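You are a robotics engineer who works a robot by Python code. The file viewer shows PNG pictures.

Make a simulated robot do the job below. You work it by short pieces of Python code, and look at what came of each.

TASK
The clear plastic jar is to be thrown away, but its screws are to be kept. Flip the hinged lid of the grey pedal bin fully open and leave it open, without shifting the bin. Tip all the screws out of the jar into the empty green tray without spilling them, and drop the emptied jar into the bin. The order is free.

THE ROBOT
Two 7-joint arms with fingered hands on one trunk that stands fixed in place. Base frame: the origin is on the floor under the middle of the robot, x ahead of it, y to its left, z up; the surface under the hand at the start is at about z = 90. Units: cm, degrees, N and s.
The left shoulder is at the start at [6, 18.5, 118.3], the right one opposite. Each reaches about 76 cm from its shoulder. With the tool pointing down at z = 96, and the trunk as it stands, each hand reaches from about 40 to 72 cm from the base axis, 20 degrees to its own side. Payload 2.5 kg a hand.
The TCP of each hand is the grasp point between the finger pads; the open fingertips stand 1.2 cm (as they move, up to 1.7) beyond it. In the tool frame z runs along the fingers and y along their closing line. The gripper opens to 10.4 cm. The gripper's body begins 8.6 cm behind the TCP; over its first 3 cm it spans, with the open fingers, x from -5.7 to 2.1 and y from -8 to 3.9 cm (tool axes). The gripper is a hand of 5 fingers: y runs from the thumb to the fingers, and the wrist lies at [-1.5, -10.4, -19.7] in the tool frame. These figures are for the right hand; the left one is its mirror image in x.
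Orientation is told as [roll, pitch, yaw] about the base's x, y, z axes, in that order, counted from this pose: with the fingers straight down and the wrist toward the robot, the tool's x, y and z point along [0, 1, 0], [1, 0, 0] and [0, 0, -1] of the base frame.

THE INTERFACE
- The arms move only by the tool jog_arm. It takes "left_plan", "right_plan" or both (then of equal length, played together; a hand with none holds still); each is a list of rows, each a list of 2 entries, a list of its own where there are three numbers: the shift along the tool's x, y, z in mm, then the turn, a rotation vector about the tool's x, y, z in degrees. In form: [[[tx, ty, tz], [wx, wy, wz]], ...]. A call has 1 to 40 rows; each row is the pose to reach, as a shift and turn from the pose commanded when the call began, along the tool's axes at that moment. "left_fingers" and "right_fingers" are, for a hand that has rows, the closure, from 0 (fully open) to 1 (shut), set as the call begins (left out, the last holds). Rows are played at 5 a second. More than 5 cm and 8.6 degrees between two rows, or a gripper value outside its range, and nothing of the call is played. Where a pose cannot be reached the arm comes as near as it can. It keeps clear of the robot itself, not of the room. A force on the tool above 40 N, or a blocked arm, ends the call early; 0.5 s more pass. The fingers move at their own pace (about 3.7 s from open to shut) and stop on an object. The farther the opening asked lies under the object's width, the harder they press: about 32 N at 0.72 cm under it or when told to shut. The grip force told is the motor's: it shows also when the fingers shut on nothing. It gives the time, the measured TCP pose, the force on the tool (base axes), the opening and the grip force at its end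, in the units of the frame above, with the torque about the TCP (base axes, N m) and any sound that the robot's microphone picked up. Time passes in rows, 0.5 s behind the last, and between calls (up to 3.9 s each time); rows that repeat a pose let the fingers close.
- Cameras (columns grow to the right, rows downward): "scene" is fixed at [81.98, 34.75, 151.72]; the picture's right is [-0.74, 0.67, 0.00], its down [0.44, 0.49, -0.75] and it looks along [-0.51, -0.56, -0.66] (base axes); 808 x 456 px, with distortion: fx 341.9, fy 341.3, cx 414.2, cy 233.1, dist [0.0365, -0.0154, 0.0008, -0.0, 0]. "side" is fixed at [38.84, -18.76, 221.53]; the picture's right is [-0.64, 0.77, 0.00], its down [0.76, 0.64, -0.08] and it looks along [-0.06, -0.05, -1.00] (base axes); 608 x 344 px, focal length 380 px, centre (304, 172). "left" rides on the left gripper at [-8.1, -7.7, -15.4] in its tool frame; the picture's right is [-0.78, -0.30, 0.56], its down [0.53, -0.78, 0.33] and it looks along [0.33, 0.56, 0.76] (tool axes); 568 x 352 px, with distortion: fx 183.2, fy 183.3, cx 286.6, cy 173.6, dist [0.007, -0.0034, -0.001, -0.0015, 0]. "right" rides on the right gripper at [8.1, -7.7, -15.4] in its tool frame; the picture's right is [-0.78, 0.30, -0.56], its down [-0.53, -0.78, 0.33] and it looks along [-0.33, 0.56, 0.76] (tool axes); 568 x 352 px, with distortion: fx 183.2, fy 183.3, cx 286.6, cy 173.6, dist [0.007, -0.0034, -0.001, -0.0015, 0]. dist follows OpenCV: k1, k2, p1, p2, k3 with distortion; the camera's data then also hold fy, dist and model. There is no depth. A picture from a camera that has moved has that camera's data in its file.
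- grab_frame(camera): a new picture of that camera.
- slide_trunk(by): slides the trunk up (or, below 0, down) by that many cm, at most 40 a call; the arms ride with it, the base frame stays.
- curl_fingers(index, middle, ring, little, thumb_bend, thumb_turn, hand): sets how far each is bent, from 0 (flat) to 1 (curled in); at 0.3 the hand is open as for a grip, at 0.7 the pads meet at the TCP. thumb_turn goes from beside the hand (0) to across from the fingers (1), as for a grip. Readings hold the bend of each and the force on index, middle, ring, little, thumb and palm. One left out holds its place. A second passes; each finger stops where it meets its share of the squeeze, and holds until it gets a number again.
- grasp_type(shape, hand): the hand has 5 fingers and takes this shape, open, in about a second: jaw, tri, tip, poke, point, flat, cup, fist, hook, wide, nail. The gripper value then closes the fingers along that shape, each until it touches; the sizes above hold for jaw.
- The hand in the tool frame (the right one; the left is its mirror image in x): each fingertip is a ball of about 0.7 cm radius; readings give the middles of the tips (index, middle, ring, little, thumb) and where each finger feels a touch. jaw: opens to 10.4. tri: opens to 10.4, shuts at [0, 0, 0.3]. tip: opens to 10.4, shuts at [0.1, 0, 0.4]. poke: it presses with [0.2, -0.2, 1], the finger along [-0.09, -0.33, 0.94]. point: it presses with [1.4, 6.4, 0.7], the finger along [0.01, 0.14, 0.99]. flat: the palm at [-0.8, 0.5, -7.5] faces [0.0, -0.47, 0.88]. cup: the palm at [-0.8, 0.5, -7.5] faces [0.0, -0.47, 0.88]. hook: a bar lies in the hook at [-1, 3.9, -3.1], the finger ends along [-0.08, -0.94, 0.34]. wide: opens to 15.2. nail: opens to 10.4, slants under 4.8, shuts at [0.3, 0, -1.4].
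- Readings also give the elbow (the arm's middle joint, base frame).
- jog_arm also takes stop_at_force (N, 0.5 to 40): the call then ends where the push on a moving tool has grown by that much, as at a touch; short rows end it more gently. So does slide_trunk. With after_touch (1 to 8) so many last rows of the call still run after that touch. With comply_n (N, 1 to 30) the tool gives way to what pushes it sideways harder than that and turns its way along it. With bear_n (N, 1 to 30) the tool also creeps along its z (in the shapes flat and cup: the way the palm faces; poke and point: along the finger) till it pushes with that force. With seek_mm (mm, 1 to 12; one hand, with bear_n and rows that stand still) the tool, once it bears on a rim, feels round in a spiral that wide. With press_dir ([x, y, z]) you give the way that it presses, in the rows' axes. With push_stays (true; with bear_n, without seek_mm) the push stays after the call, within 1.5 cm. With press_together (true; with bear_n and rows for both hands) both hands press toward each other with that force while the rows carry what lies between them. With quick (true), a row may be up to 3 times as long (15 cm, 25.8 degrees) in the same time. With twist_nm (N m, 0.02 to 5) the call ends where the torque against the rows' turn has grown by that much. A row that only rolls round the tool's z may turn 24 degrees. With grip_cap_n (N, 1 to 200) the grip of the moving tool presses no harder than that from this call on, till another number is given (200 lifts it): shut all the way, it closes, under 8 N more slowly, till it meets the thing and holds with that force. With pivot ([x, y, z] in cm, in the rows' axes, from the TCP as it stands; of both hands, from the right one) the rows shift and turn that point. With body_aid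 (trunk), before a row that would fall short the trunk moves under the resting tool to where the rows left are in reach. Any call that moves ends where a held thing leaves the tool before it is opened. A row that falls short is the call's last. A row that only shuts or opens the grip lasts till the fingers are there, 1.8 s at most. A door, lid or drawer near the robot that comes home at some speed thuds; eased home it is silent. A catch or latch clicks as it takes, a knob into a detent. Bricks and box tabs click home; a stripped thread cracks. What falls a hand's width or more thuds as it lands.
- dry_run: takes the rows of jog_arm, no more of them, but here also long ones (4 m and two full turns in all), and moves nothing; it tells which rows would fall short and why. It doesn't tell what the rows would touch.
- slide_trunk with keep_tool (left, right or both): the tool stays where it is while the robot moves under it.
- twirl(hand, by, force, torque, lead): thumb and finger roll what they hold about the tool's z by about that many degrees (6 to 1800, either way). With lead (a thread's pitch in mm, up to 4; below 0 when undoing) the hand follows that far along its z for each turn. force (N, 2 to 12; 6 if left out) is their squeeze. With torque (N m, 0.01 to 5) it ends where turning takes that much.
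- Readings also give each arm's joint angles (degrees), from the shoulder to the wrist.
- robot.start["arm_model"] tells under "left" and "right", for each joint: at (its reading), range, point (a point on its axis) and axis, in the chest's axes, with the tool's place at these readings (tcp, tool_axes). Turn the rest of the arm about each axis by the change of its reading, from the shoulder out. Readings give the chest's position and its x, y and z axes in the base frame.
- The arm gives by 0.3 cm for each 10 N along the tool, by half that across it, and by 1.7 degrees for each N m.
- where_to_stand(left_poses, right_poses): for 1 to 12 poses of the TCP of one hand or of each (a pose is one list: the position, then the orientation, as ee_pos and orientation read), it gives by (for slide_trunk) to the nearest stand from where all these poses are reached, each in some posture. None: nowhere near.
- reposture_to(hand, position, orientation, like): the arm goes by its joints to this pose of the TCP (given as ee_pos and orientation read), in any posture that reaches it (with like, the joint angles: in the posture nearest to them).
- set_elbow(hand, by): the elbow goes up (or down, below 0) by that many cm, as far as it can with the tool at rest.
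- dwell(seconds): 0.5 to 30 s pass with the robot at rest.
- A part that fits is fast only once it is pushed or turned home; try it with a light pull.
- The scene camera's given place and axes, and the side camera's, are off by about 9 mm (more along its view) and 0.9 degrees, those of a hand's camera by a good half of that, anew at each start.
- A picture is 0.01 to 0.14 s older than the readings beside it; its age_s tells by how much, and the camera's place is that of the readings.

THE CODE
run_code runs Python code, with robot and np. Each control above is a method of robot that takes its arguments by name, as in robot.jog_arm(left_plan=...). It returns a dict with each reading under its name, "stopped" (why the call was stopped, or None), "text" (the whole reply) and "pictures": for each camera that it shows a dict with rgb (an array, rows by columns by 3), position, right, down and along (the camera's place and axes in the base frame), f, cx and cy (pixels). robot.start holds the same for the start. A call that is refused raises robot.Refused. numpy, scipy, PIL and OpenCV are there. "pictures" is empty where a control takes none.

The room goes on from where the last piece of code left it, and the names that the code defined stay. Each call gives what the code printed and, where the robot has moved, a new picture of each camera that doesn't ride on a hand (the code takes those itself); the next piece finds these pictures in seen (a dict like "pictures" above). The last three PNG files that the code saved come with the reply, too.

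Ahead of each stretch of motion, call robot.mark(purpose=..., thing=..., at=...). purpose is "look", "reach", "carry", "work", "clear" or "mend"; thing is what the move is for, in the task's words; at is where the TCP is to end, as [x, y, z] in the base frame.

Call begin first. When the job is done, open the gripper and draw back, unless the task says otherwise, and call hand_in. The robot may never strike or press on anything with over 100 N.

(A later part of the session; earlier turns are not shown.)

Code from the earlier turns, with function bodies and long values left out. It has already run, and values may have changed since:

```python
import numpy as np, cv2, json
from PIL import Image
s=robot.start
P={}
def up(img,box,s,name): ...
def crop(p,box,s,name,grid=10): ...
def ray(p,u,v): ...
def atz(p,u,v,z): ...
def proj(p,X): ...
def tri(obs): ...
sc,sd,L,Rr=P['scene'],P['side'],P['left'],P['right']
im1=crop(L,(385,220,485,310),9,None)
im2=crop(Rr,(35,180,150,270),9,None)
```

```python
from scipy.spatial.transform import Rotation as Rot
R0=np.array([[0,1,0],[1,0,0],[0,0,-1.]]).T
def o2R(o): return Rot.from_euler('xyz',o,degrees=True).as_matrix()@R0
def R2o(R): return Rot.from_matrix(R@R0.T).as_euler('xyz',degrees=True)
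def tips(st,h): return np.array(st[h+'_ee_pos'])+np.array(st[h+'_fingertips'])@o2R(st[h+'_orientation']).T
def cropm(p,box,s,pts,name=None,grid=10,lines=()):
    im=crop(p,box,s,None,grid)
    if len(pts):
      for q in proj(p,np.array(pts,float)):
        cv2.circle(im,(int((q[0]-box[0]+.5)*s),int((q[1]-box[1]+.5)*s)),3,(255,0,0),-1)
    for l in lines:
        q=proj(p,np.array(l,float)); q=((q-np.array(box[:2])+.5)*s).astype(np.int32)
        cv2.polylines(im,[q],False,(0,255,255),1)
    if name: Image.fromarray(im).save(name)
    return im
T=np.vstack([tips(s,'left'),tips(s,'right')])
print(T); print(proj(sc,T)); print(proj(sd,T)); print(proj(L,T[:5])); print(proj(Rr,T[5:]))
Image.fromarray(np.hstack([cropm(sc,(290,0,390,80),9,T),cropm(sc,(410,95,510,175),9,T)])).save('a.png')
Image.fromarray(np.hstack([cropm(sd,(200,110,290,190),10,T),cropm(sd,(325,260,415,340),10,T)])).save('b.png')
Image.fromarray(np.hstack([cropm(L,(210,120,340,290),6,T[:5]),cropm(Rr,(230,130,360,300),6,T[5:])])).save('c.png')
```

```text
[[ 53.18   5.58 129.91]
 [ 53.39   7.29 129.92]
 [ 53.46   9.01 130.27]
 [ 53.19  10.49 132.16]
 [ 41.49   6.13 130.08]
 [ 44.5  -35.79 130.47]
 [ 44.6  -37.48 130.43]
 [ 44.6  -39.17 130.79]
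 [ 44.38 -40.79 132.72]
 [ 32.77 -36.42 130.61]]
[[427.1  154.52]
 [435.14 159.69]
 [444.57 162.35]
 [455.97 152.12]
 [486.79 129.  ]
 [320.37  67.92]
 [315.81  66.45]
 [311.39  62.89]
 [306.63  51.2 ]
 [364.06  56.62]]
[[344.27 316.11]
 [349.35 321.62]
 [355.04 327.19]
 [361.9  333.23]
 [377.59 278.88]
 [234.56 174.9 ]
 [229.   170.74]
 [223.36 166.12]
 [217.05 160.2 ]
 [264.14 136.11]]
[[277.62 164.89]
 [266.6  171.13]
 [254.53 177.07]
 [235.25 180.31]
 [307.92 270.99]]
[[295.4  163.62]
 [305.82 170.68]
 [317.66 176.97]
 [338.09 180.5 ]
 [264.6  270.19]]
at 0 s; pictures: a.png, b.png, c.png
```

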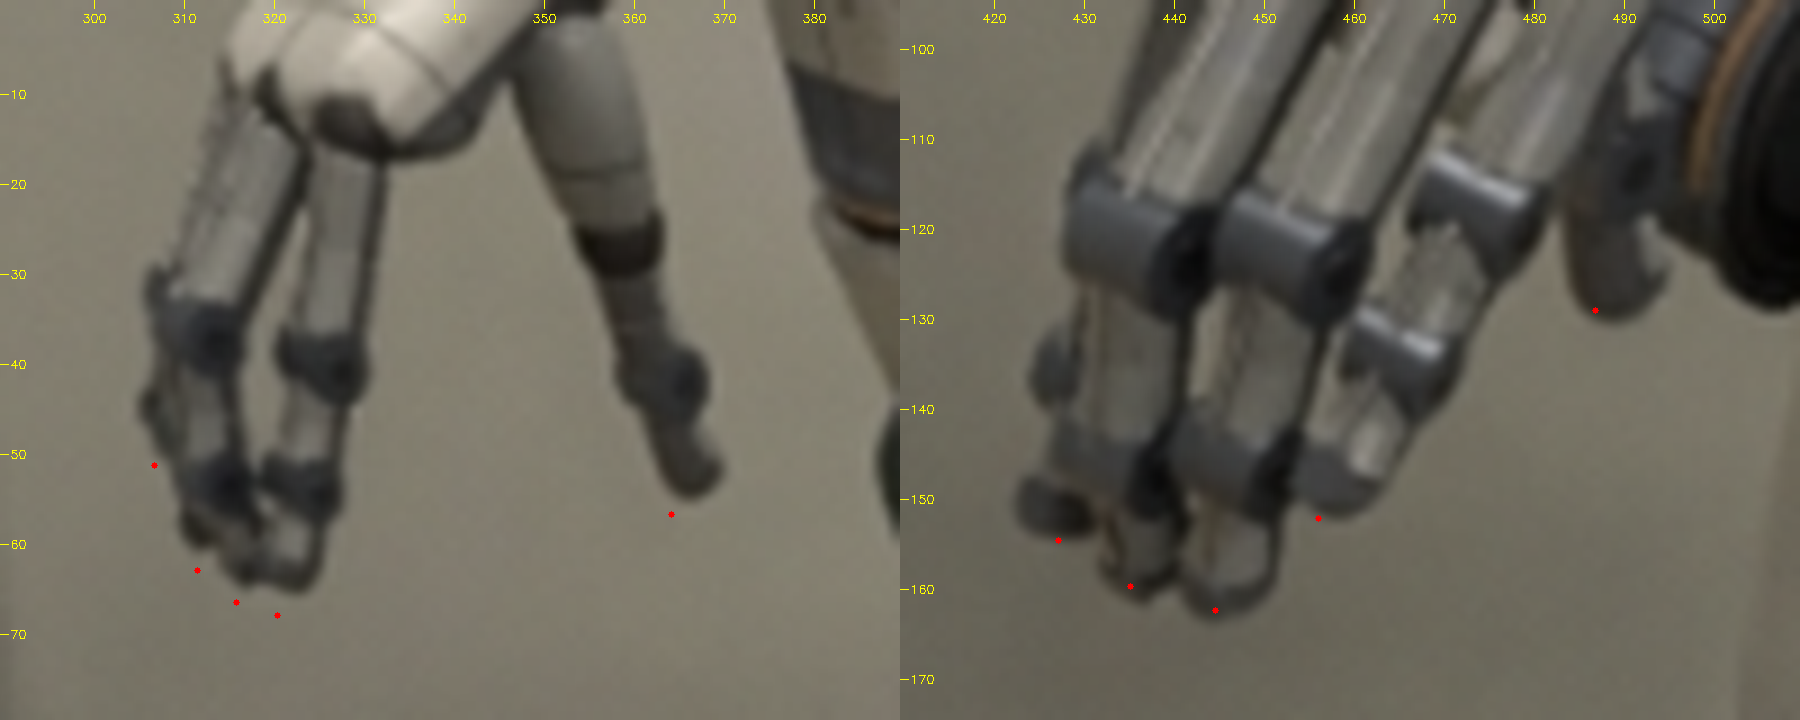

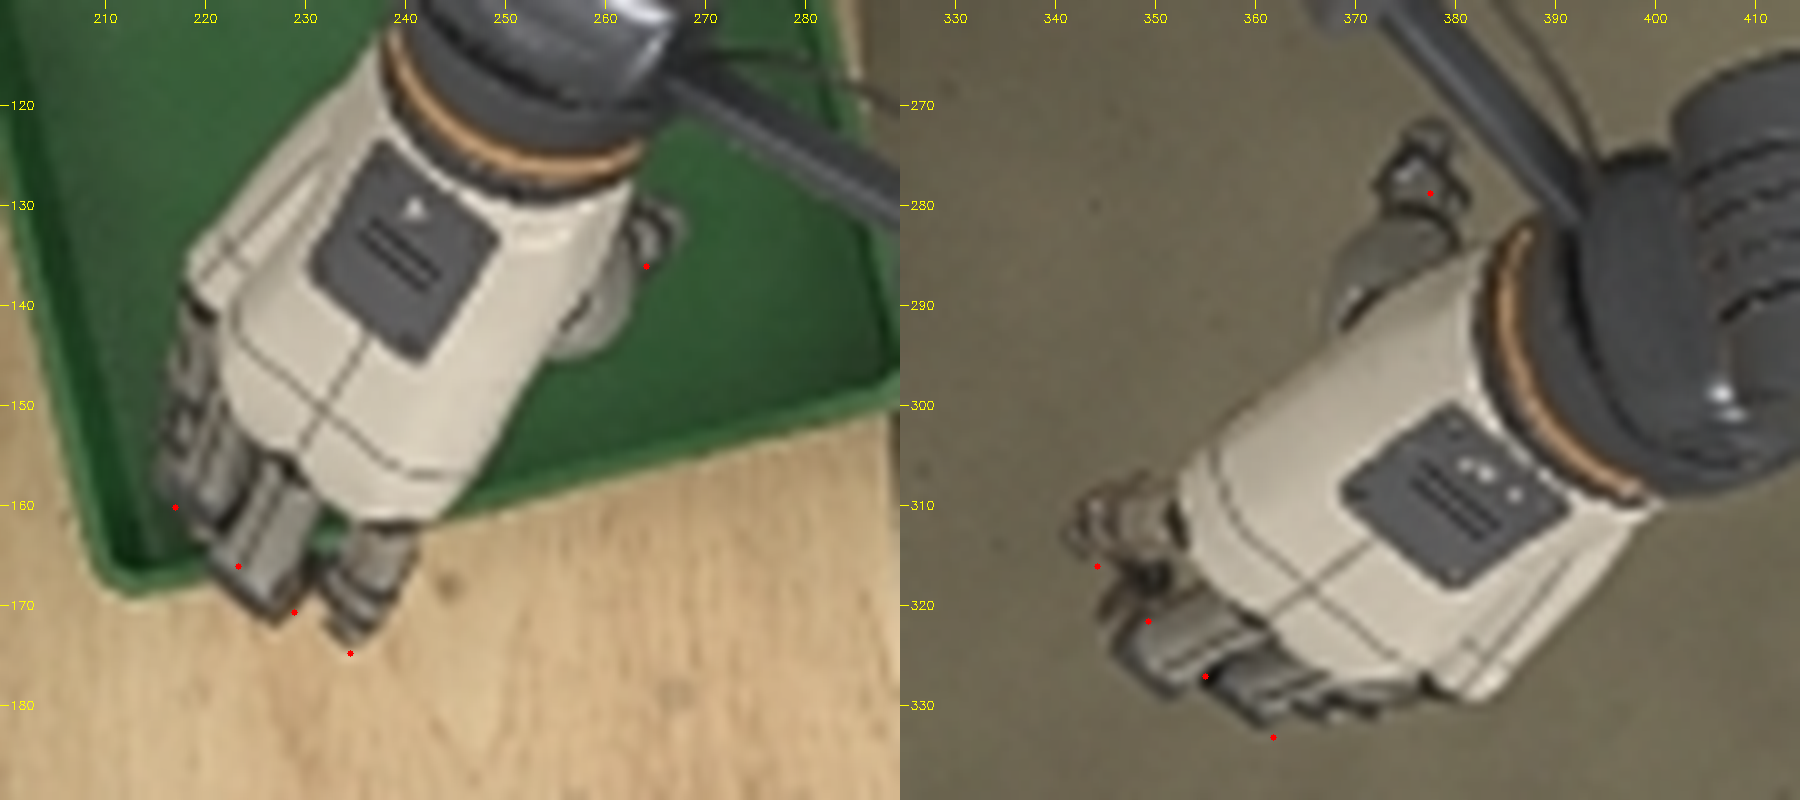

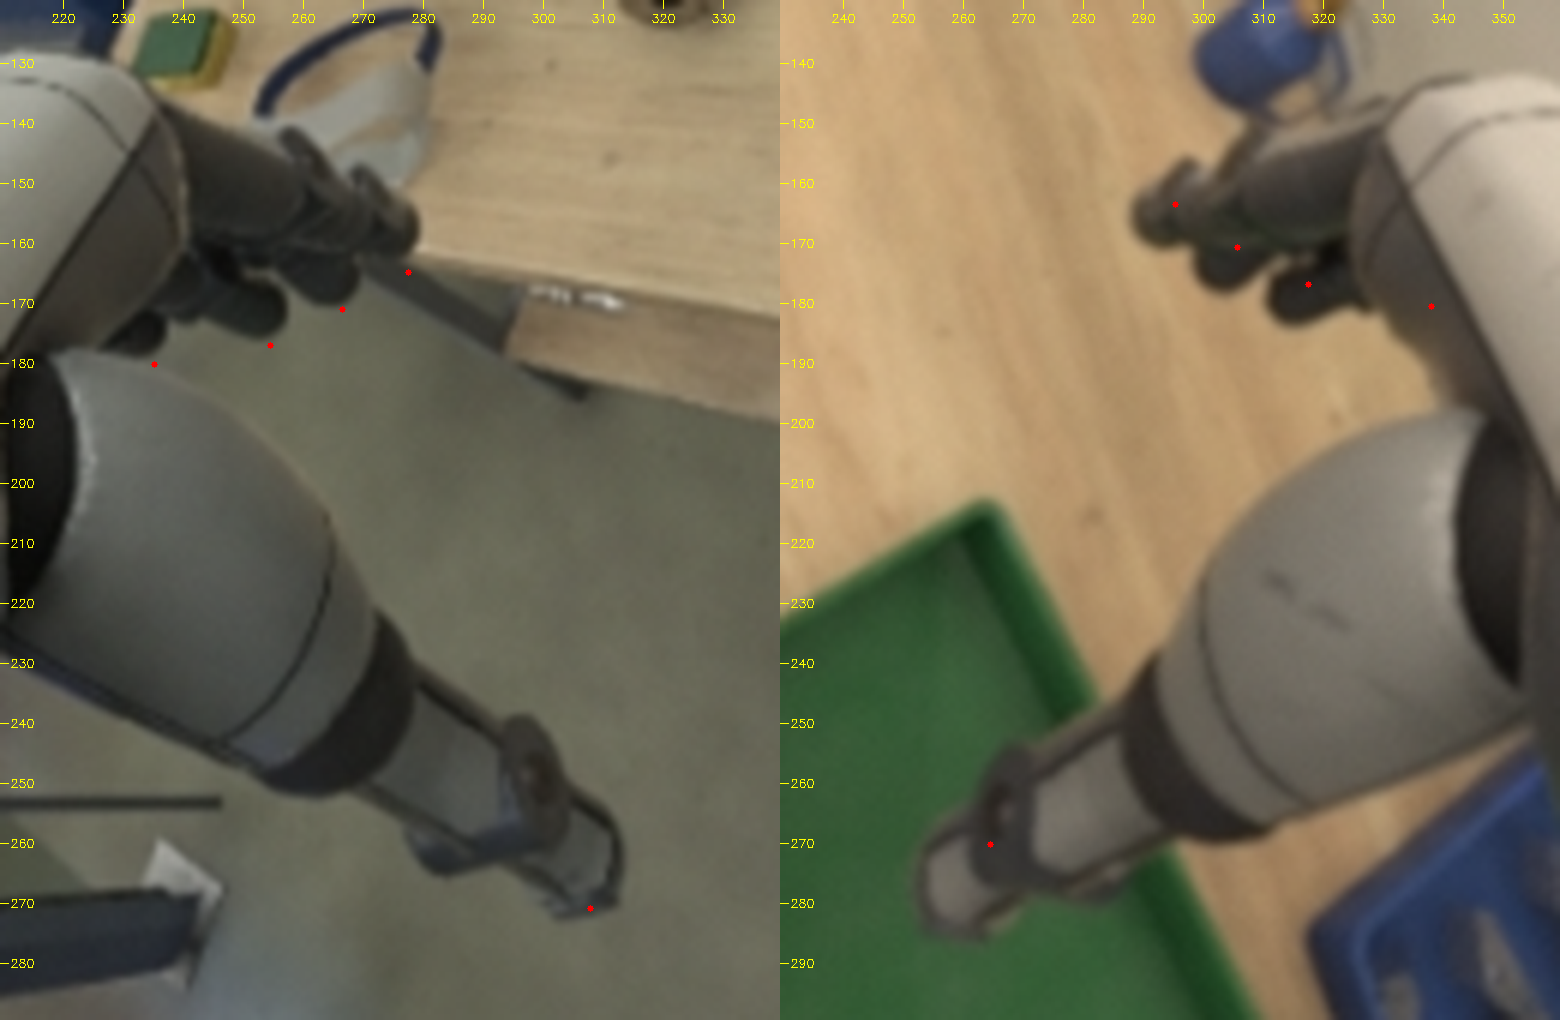

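```python
crop(sc,(200,85,420,215),8,'a.png')
crop(sd,(70,0,300,180),7,'b.png')
crop(Rr,(150,195,370,352),7,'c.png')
```

```text
at 0 s; pictures: a.png, b.png, c.png
```

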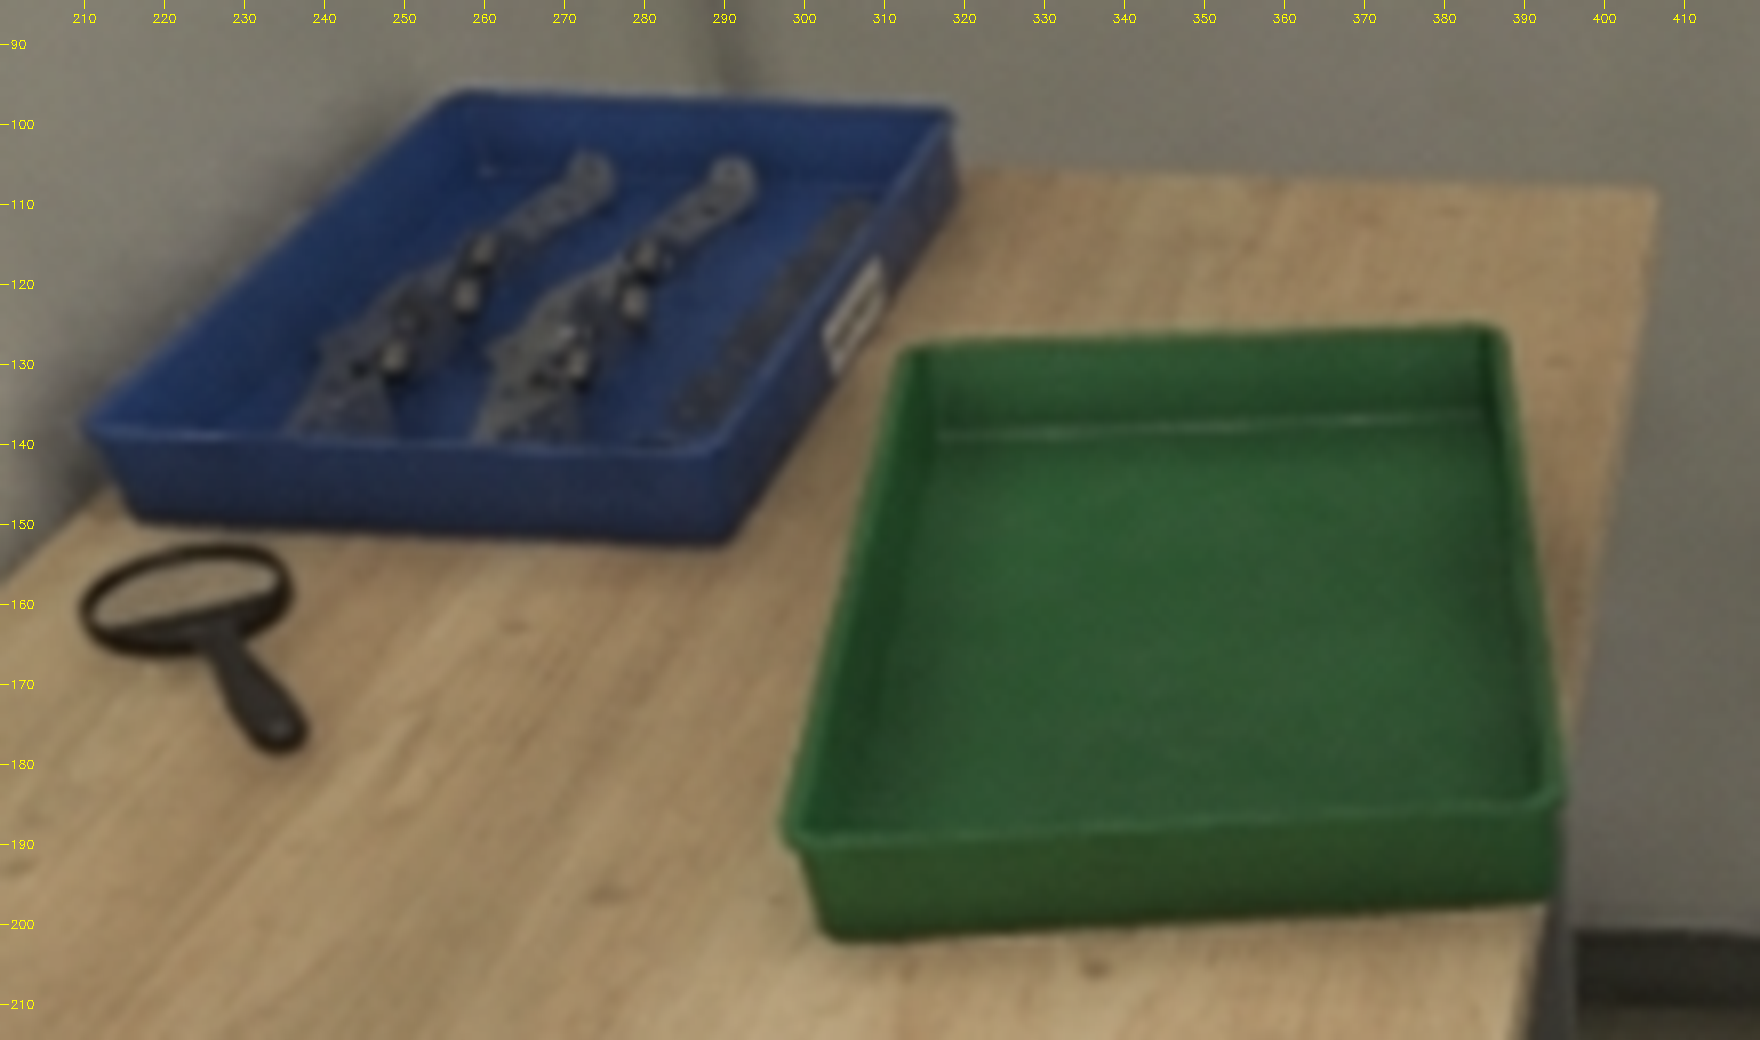

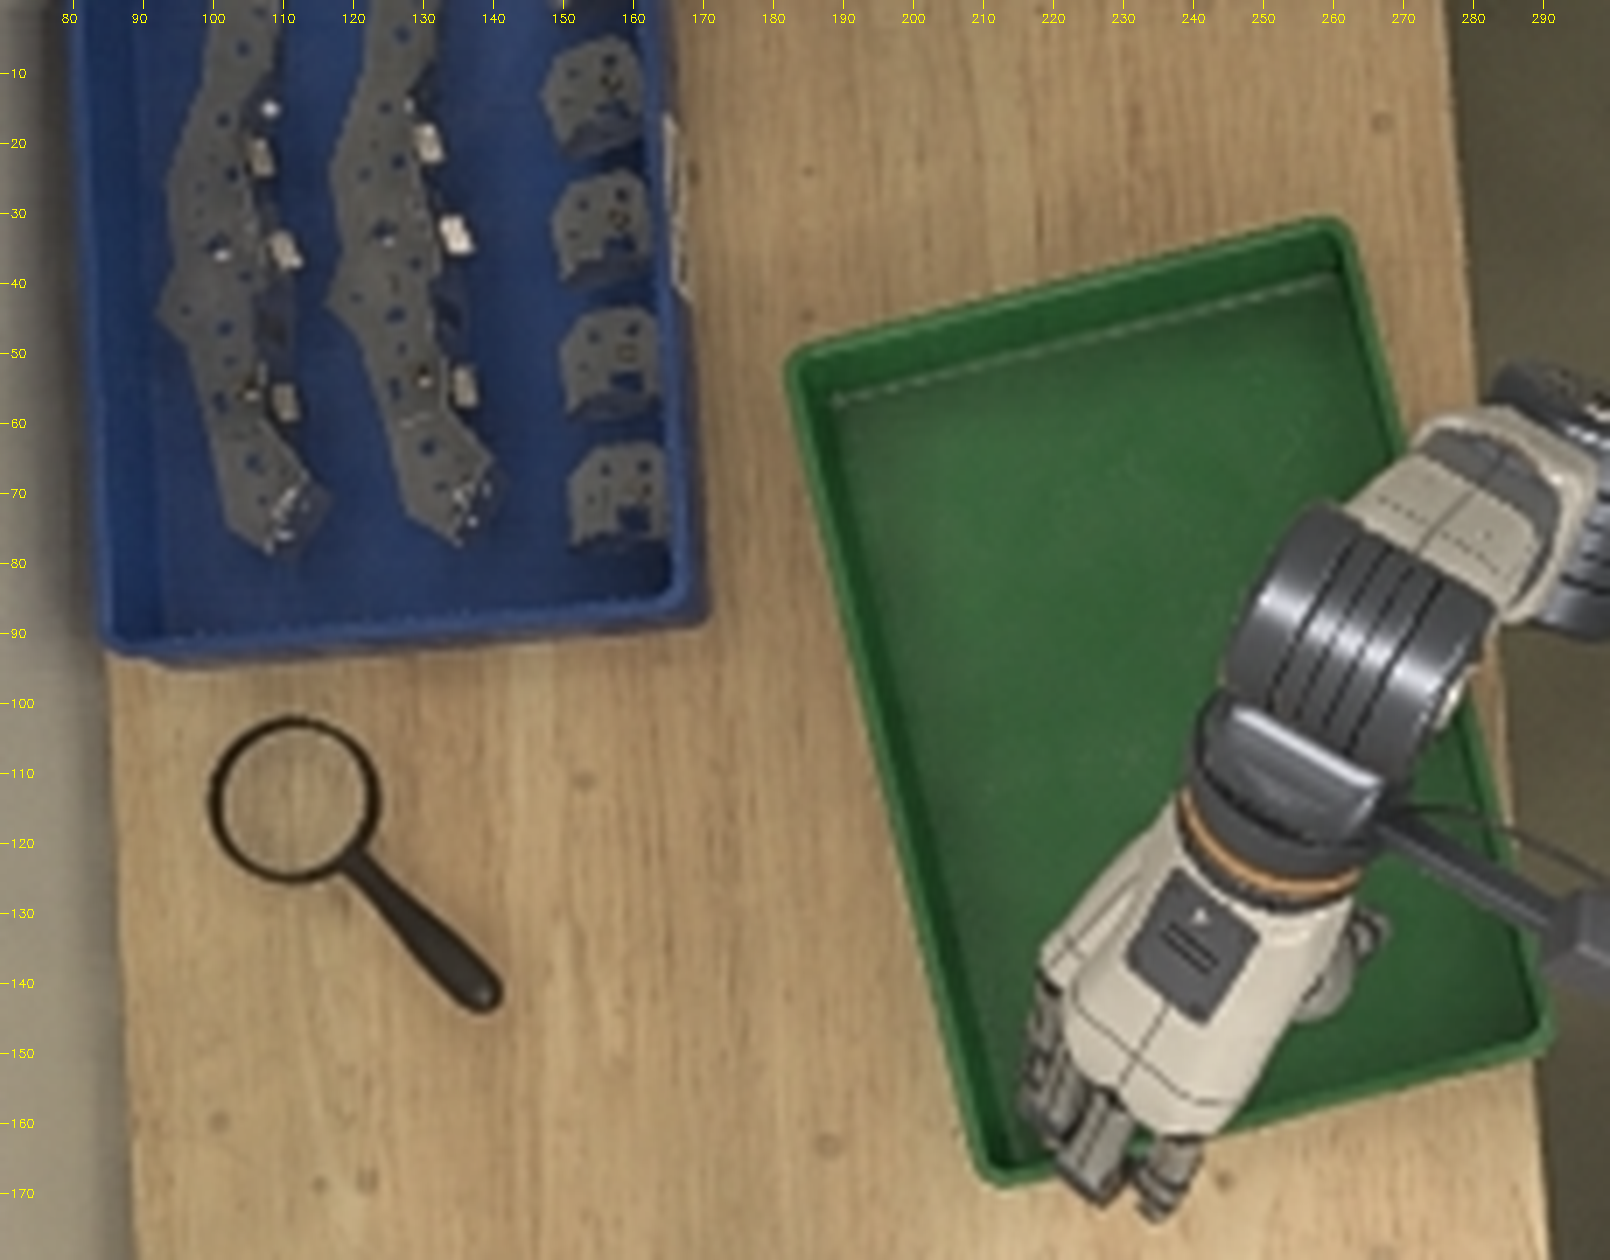

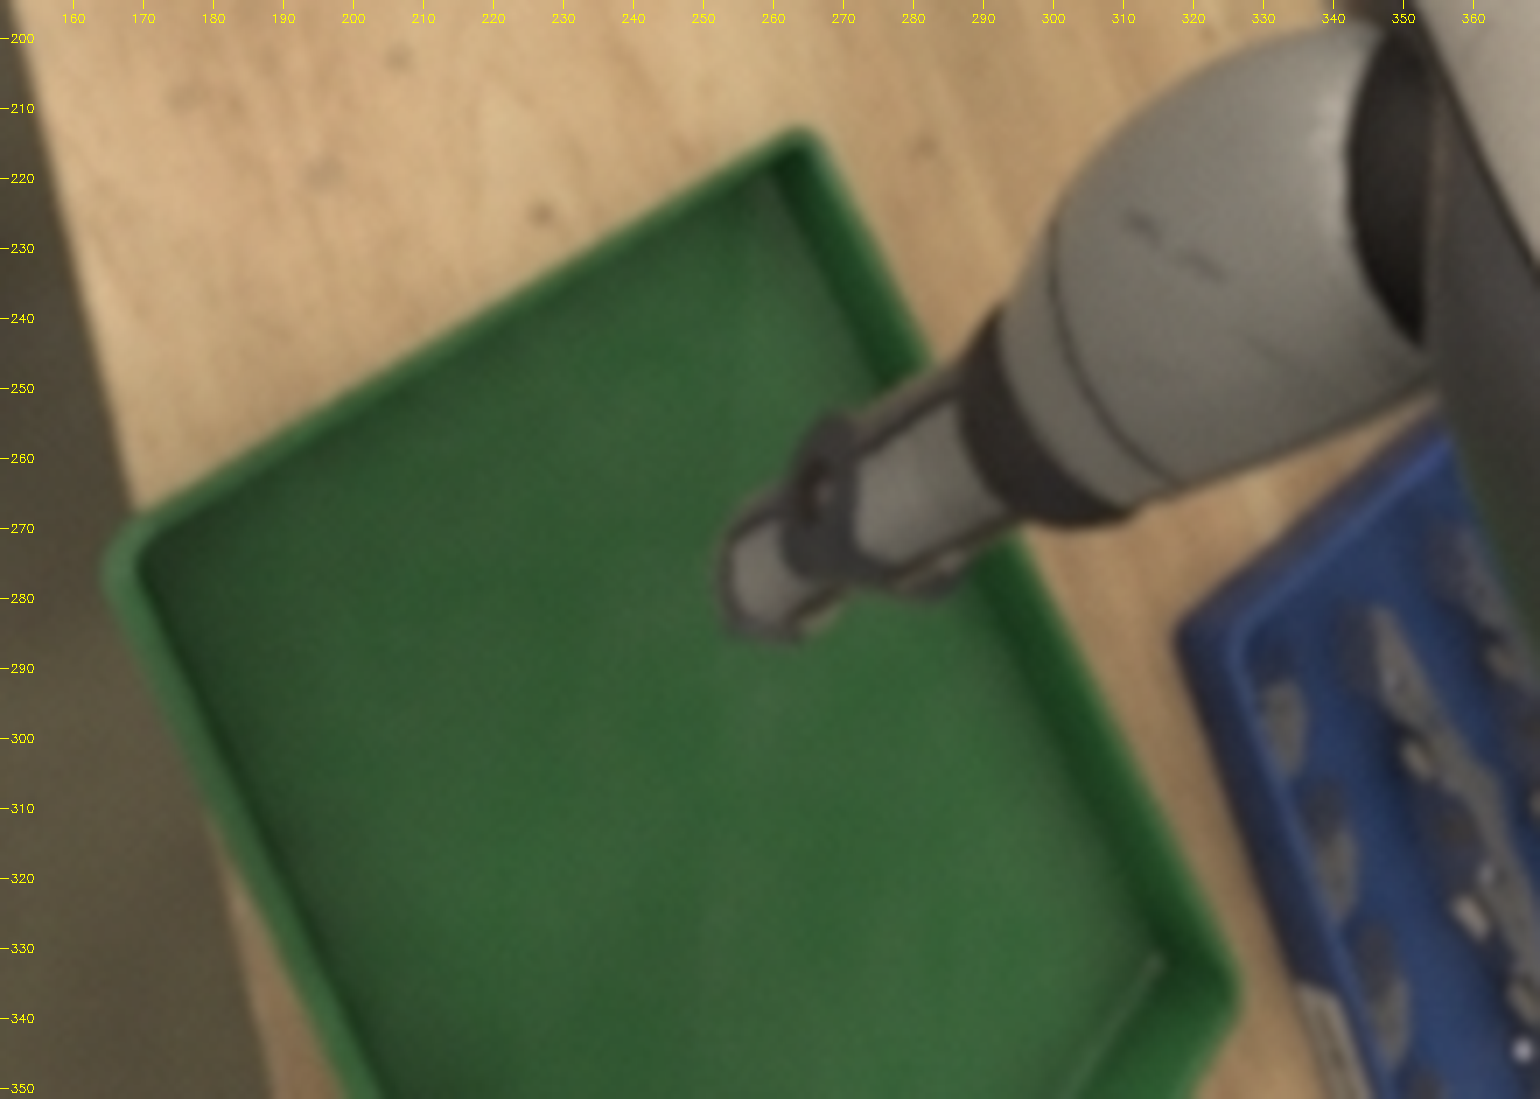

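```python
crop(sc,(110,335,260,456),9,'a.png')
Image.fromarray(np.hstack([crop(L,(280,50,380,140),9,None),crop(Rr,(165,0,265,90),9,None)])).save('b.png')
crop(sd,(60,220,270,344),7,'c.png')
```

```text
at 0 s; pictures: a.png, b.png, c.png
```

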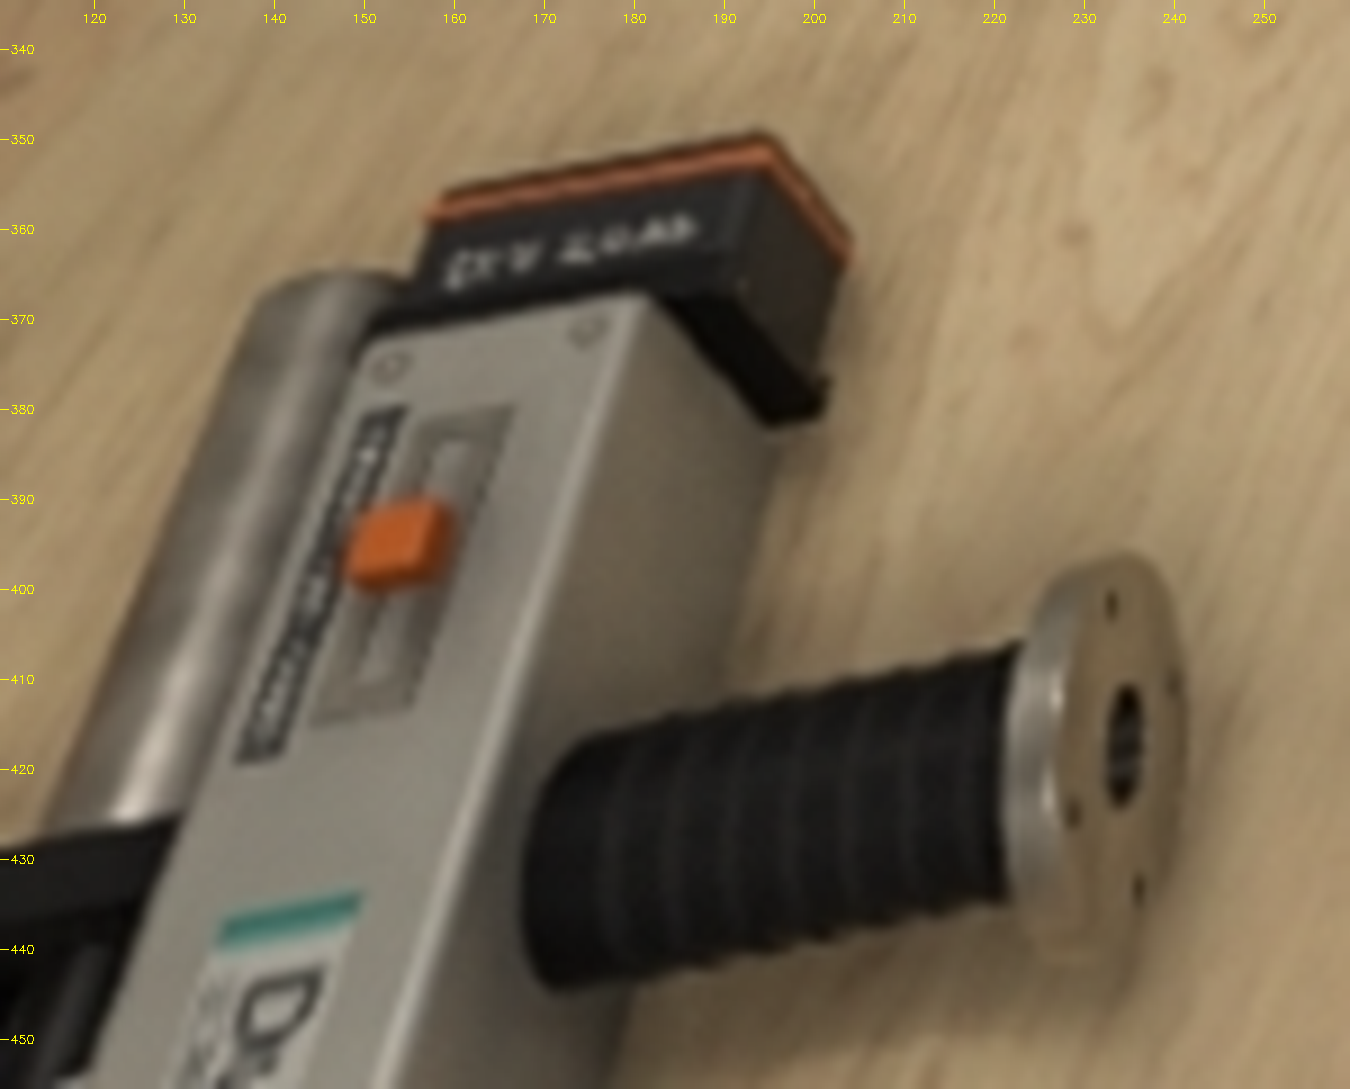

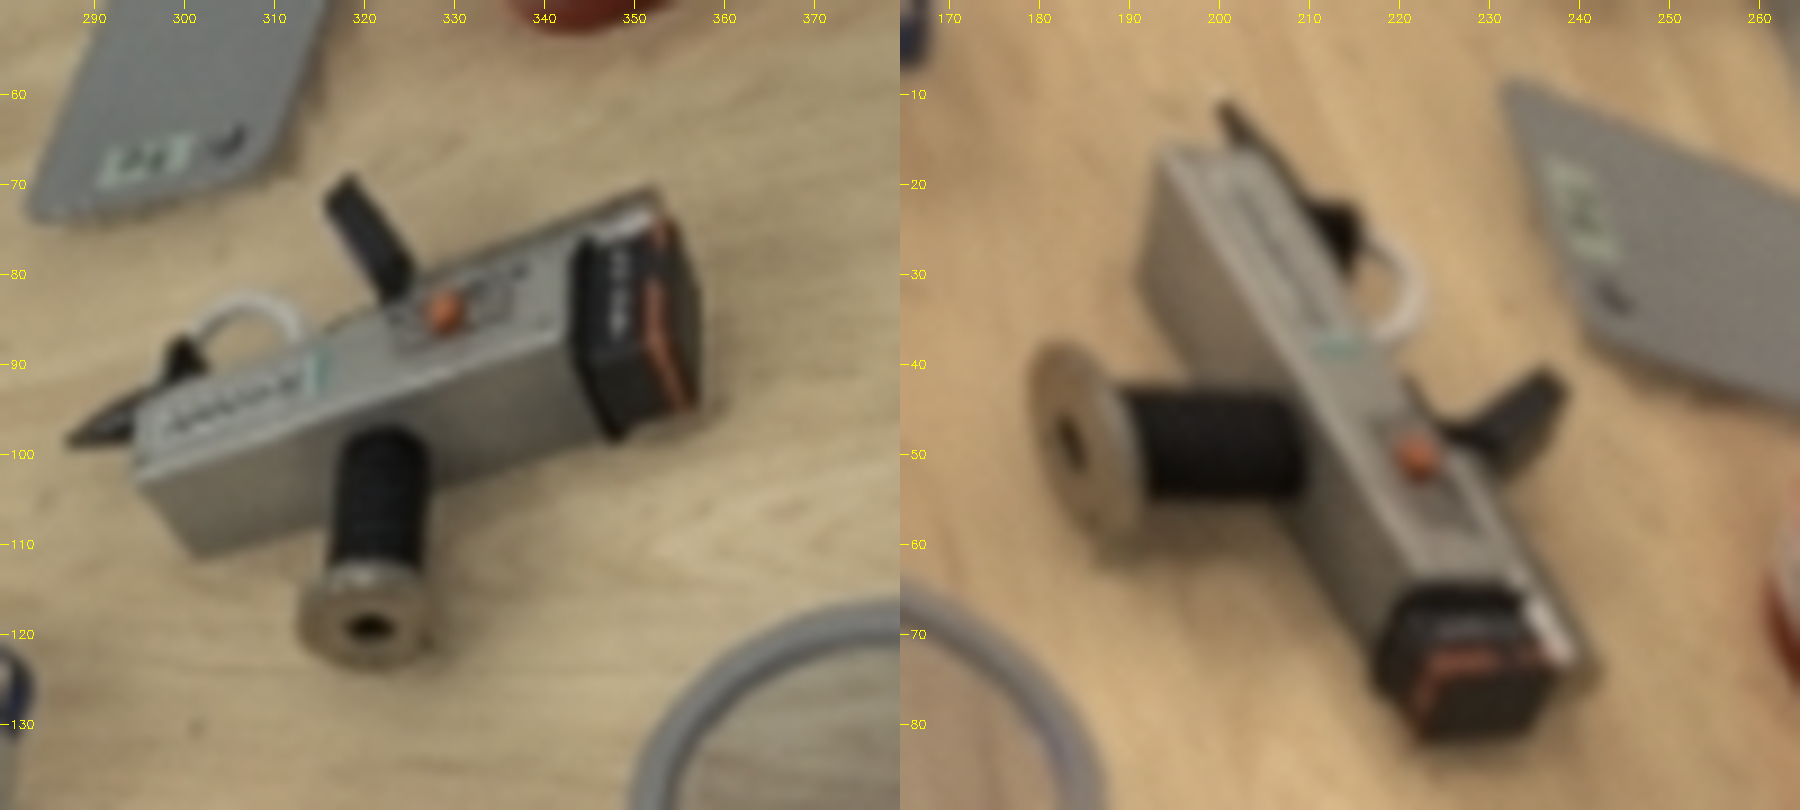

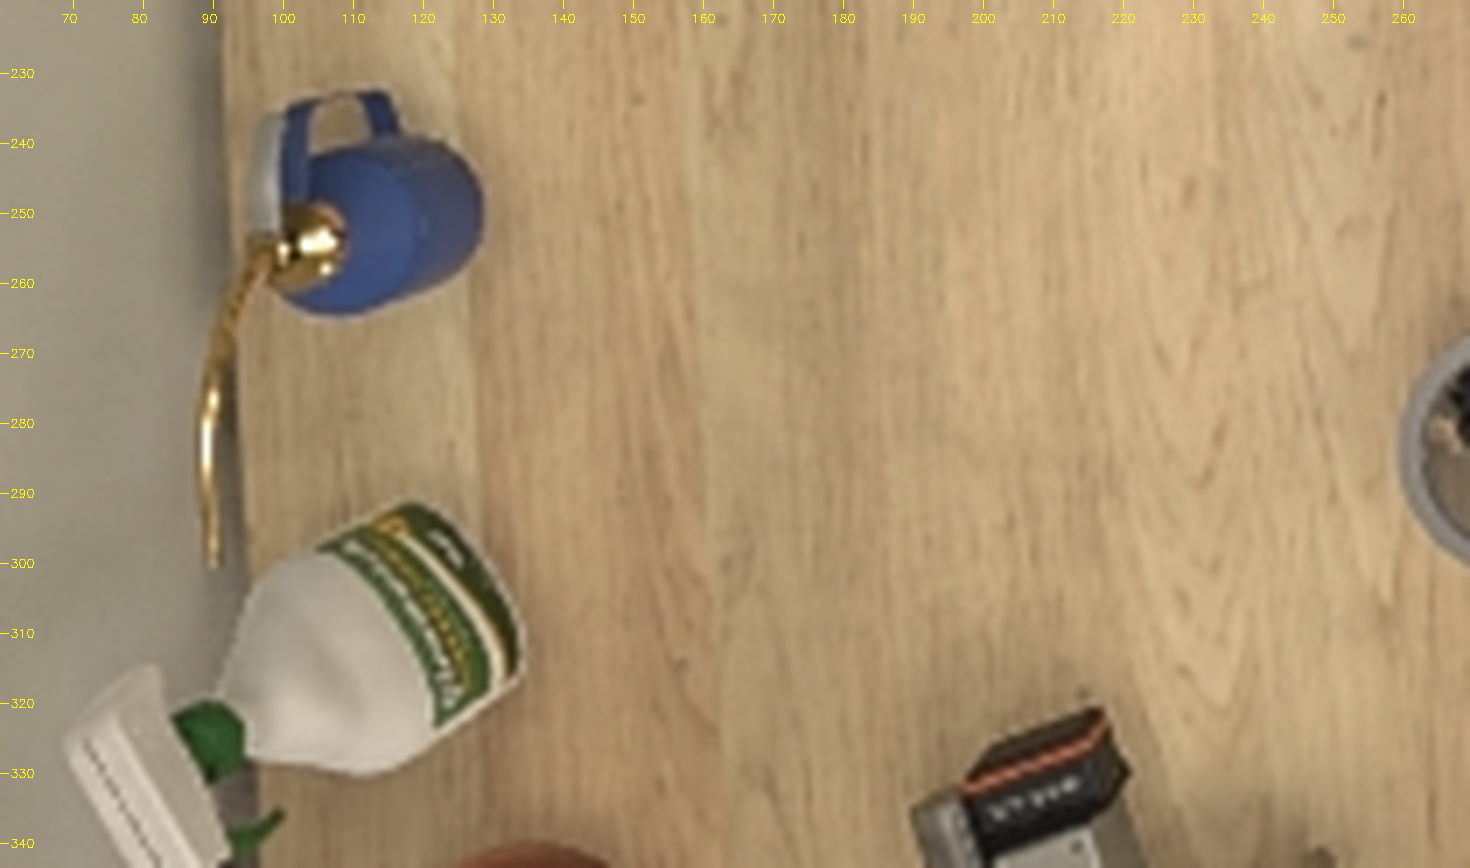

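```python
from scipy.optimize import least_squares
def px(o,sz,X,Y): return (o[0]+X/sz-.5,o[1]+Y/sz-.5)
A=lambda X,Y:px((200,85),8,X,Y); B=lambda X,Y:px((70,0),7,X,Y); C=lambda X,Y:px((150,195),7,X,Y)
A2=lambda X,Y:px((110,335),9,X,Y); L2=lambda X,Y:px((280,50),9,X,Y); C2=lambda X,Y:px((165,0),9,X-900,Y); B2=lambda X,Y:px((60,220),7,X,Y)
Ab=lambda X,Y:px((380,320),8,X,Y); Bb=lambda X,Y:px((250,170),8,X,Y); Lb=lambda X,Y:px((385,220),9,X,Y); Cb=lambda X,Y:px((35,180),9,X-900,Y)
Aj=lambda X,Y:px((280,235),9,X,Y); Lj=lambda X,Y:px((335,100),12,X,Y); Cj=lambda X,Y:px((115,45),11,X,Y)
known=[('scene',T[5],(322,62)),('scene',T[6],(317.3,61.3)),('scene',T[7],(312.5,57.3)),('scene',T[9],(366.3,51.5)),
('scene',T[0],(427.5,149.5)),('scene',T[1],(436.5,156)),('scene',T[2],(446,158)),('scene',T[3],(458,147.5)),('scene',T[4],(488.5,125.5)),
('side',T[4],(377.3,274.3)),('side',T[0],(344,312.5)),('side',T[9],(265,132.5)),('side',T[5],(235,170.5)),
('left',T[0],(274,157.3)),('left',T[1],(264,165)),('left',T[2],(252,170.7)),('left',T[3],(232,174.5)),('left',T[4],(305,264.3)),
('right',T[5],(293.3,165.5)),('right',T[6],(303.5,173)),('right',T[7],(315.7,178.5)),('right',T[9],(260.5,277))]
pts={
'knot1':{'scene':A(1096,968),'side':B(1224,1181),'right':C(541,214)},
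'knot2':{'scene':A(605,893),'side':B(828,1145),'right':C(923,147)},
't1':{'scene':A(797,835),'side':B(990,1178),'right':C(800,135)},
't2':{'scene':A(1553,797),'side':B(1547,1040),'right':C(118,555)},
't3':{'scene':A(1497,330),'side':B(1342,226)},
't4':{'scene':A(908,350),'side':B(795,360),'right':C(1238,995)},
'tfloor':{'scene':A(938,437),'side':B(838,400),'right':C(1157,960)},
'bl':{'scene':A(577,365),'side':B(465,386),'right':C(1418,762)},
'bl2':{'scene':A(634,302),'side':B(456,235),'right':C(1470,917)},
'btn':{'scene':A2(398,545),'left':L2(445,312),'right':C2(1418,458)},
'hole':{'scene':A2(1125,747),'left':L2(369,627),'right':C2(1073,445)},
'batt':{'scene':A2(765,152),'left':L2(655,330),'right':C2(1432,665),'side':B2(1093,740)},
'tab1':{'scene':Ab(802,455),'side':Bb(905,360),'left':Lb(272,643),'right':Cb(977,432)},
'tab2':{'scene':Ab(748,588),'side':Bb(866,458),'left':Lb(133,485),'right':Cb(1060,272)},
'h1':{'scene':Ab(272,170),'left':Lb(702,268),'right':Cb(1768,497)},
'h2':{'scene':Ab(194,292),'left':Lb(540,150),'right':Cb(1822,355)},
}
tablepts=['knot1','knot2']
circ={
'lid':{'scene':[Ab(*a) for a in [(197,350),(215,470),(300,585),(400,640),(490,652),(600,632),(690,570),(745,470),(757,380),(720,250)]],
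 'side':[Bb(*a) for a in [(665,116),(465,320),(670,525),(870,320),(810,175),(525,175),(525,465),(810,465)]],
 'left':[Lb(*a) for a in [(360,118),(125,320),(190,170),(550,688),(785,480),(730,620),(400,665),(500,137),(750,350)]],
 'right':[Cb(*a) for a in [(1500,137),(1052,470),(1350,690),(1150,630),(1250,200),(1700,190),(1800,290)]]},
'base':{'scene':[Ab(*a) for a in [(200,720),(230,830),(300,905),(380,943),(455,953),(540,937),(610,885)]]},
'rim':{'scene':[Aj(*a) for a in [(505,130),(737,295),(192,365),(300,195),(670,183),(420,527),(600,478),(250,475)]],
 'side':[Bb(*a) for a in [(225,765),(80,912),(222,1060),(368,912),(122,808),(327,1016),(120,1016)]],
 'left':[Lj(*a) for a in [(540,197),(788,410),(176,490),(440,703),(300,280),(720,265),(660,605),(240,630)]],
 'right':[Cj(*a) for a in [(385,177),(178,340),(803,480),(600,625),(620,240),(330,540),(760,590)]]},
}
cams=['scene','side','left','right']
def corr(p,d):
    M=np.stack([p['right'],p['down'],p['along']],1)
    M2=M@Rot.from_rotvec(np.radians(d[3:])).as_matrix()
    q=dict(p); q['position']=p['position']+M@d[:3]; q['right'],q['down'],q['along']=M2.T
    return q
names=list(pts)
X0=np.array([tri([(P[c],*uv) for c,uv in pts[n].items()])[0] for n in names])
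def circle(c,r,n=90,z=None):
    a=np.linspace(0,2*np.pi,n); return np.stack([c[0]+r*np.cos(a),c[1]+r*np.sin(a),np.full(n,c[2] if z is None else z)],1)
def cres(p,uvs,c,r):
    out=[]
    for uv in uvs:
        X=atz(p,*uv,c[2]); d=X-c; Y=c+d/np.linalg.norm(d)*r
        t=np.cross([0,0,1],d); t=t/np.linalg.norm(t)
        q=proj(p,np.array([Y,Y+t*.05])); tt=q[1]-q[0]; tt/=np.linalg.norm(tt); e=np.array(uv)-q[0]
        out.append(tt[0]*e[1]-tt[1]*e[0])
    return np.array(out)
def res(x):
    D=x[:24].reshape(4,6); Q={c:corr(P[c],D[i]) for i,c in enumerate(cams)}
    X=x[24:24+3*len(names)].reshape(-1,3); e=x[24+3*len(names):]
    r=[(D/np.array([[.45,.45,.8,.55,.55,.55]]*2+[[.28,.28,.45,.33,.33,.33]]*2)).ravel()]
    for c,Xk,uv in known: r.append((proj(Q[c],Xk)[0]-uv)/(1.0 if c in('scene','side') else 1.5))
    for i,n in enumerate(names):
        for c,uv in pts[n].items(): r.append((proj(Q[c],X[i])[0]-uv)/(.5 if n[0]!='h' or n=='hole' else 1))
    for c,uvs in circ['lid'].items(): r.append(cres(Q[c],uvs,e[:3],e[3])/.7)
    for c,uvs in circ['base'].items(): r.append(cres(Q[c],uvs,np.array([e[0],e[1],0]),e[4])/.7)
    for c,uvs in circ['rim'].items(): r.append(cres(Q[c],uvs,e[5:8],e[8])/.5)
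    z=lambda n:X[names.index(n),2]
    r.append(np.array([z('knot1')-z('knot2'),z('t1')-z('t2'),z('t1')-z('t3'),z('t1')-z('t4'),z('tab1')-z('tab2'),z('h1')-z('h2')])/.1)
    return np.concatenate(r)
x0=np.concatenate([np.zeros(24),X0.ravel(),[34,-4,35,12,12,63.5,-8.6,103.8,5.6]])
sol=least_squares(res,x0,loss='soft_l1'); x=sol.x
sig=np.sqrt(np.diag(np.linalg.inv(sol.jac.T@sol.jac)))
D=dict(zip(cams,x[:24].reshape(4,6))); print(D, np.sqrt(np.mean(sol.fun**2)))
LM=dict(zip(names,x[24:24+3*len(names)].reshape(-1,3)))
for i,n in enumerate(names): print(n,LM[n],sig[24+3*i:27+3*i])
e=x[24+3*len(names):]; print(e,sig[-9:])
Q={c:corr(P[c],D[c]) for c in cams}
```

```text
{'scene': array([-0.09,  0.24,  0.14, -0.41,  0.06, -0.66]), 'side': array([-0.24, -0.4 , -0.21, -0.86,  0.08, -0.3 ]), 'left': array([ 0.22,  0.69,  0.12, -0.12,  0.36,  0.17]), 'right': array([ 0.26, -0.42,  0.01, -0.26,  0.11, -0.18])} 0.7320605940748321
knot1 [ 44.34 -41.13  90.14] [0.18 0.19 0.24]
knot2 [ 55.72 -57.35  90.14] [0.2  0.25 0.25]
t1 [ 51.17 -48.9   94.96] [0.18 0.22 0.23]
t2 [ 28.84 -33.14  94.97] [0.17 0.15 0.23]
t3 [  4.94 -66.6   94.95] [0.3  0.31 0.25]
t4 [ 27.34 -82.68  94.95] [0.24 0.35 0.25]
tfloor [ 27.21 -81.79  90.73] [0.25 0.43 0.38]
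bl [ 38.67 -95.13  93.08] [0.25 0.46 0.37]
bl2 [  33.19 -100.77   92.72] [0.27 0.51 0.39]
btn [95.56 -8.91 97.45] [0.24 0.19 0.25]
hole [88.16  0.1  93.43] [0.23 0.17 0.25]
batt [ 88.99 -14.04  95.68] [0.22 0.19 0.24]
tab1 [26.54  8.4  35.63] [0.33 0.26 0.53]
tab2 [32.87 10.64 35.65] [0.33 0.27 0.53]
h1 [ 34.73 -16.94  35.58] [0.39 0.34 0.74]
h2 [ 41.42 -14.71  35.58] [0.38 0.34 0.74]
[ 34.07  -4.15  35.24  12.55  12.36  64.08  -8.09 103.4    5.54] [0.32 0.25 0.52 0.07 0.26 0.13 0.11 0.14 0.03]
at 0 s; pictures: none, as the robot has not moved
```

```python
J=np.array([64.08,-8.09,103.4]); BIN=np.array([34.07,-4.15,35.3])
ls=[circle(J,5.54),circle(J,4.55),circle(J,4.3,z=90.15)]
Image.fromarray(np.hstack([cropm(Q['scene'],(290,240,375,335),8,[],lines=ls),cropm(Q['left'],(340,95,410,190),8,[],lines=ls),cropm(Q['right'],(120,45,200,140),8,[],lines=ls)])).save('a.png')
for uv in [(276,0),(291,172),(301.8,310)]: print(atz(Q['side'],*uv,90.1))
for uv in [(407,108),(384.5,235),(365.5,340)]: print(atz(Q['scene'],*uv,90.1))
e0=atz(Q['side'],276,0,90.1); e1=atz(Q['side'],301.8,310,90.1); ed=(e1-e0)/np.linalg.norm(e1-e0); en=np.array([-ed[1],ed[0],0]); print(ed,en,(BIN-e0)@en,(J-e0)@en)
ls=[np.array([e0+ed*t+[0,0,-dz] for t in np.linspace(-40,200,60)]) for dz in (0,5,10)]+[circle(BIN,12.55),circle(BIN,12.3,z=0),circle(BIN,12,z=20)]
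cropm(Q['scene'],(250,80,560,456),4,[],'b.png',grid=20,lines=ls)
cropm(Q['left'],(250,100,568,352),5,[],'c.png',grid=20,lines=[l[8:] for l in ls[:3]]+ls[3:])
```

```text
[ -8.62 -72.02  90.1 ]
[ 34.93 -27.98  90.1 ]
[68.33  5.21 90.1 ]
[-20.62 -83.99  90.1 ]
[ 41.74 -21.4   90.1 ]
[64.04  0.92 90.1 ]
[0.71 0.71 0.  ] [-0.71  0.71  0.  ] 17.664804120942964 -6.373842169180563
code4:13: RuntimeWarning: invalid value encountered in cast
  q=proj(p,np.array(l,float)); q=((q-np.array(box[:2])+.5)*s).astype(np.int32)
at 0 s; pictures: a.png, b.png, c.png
```

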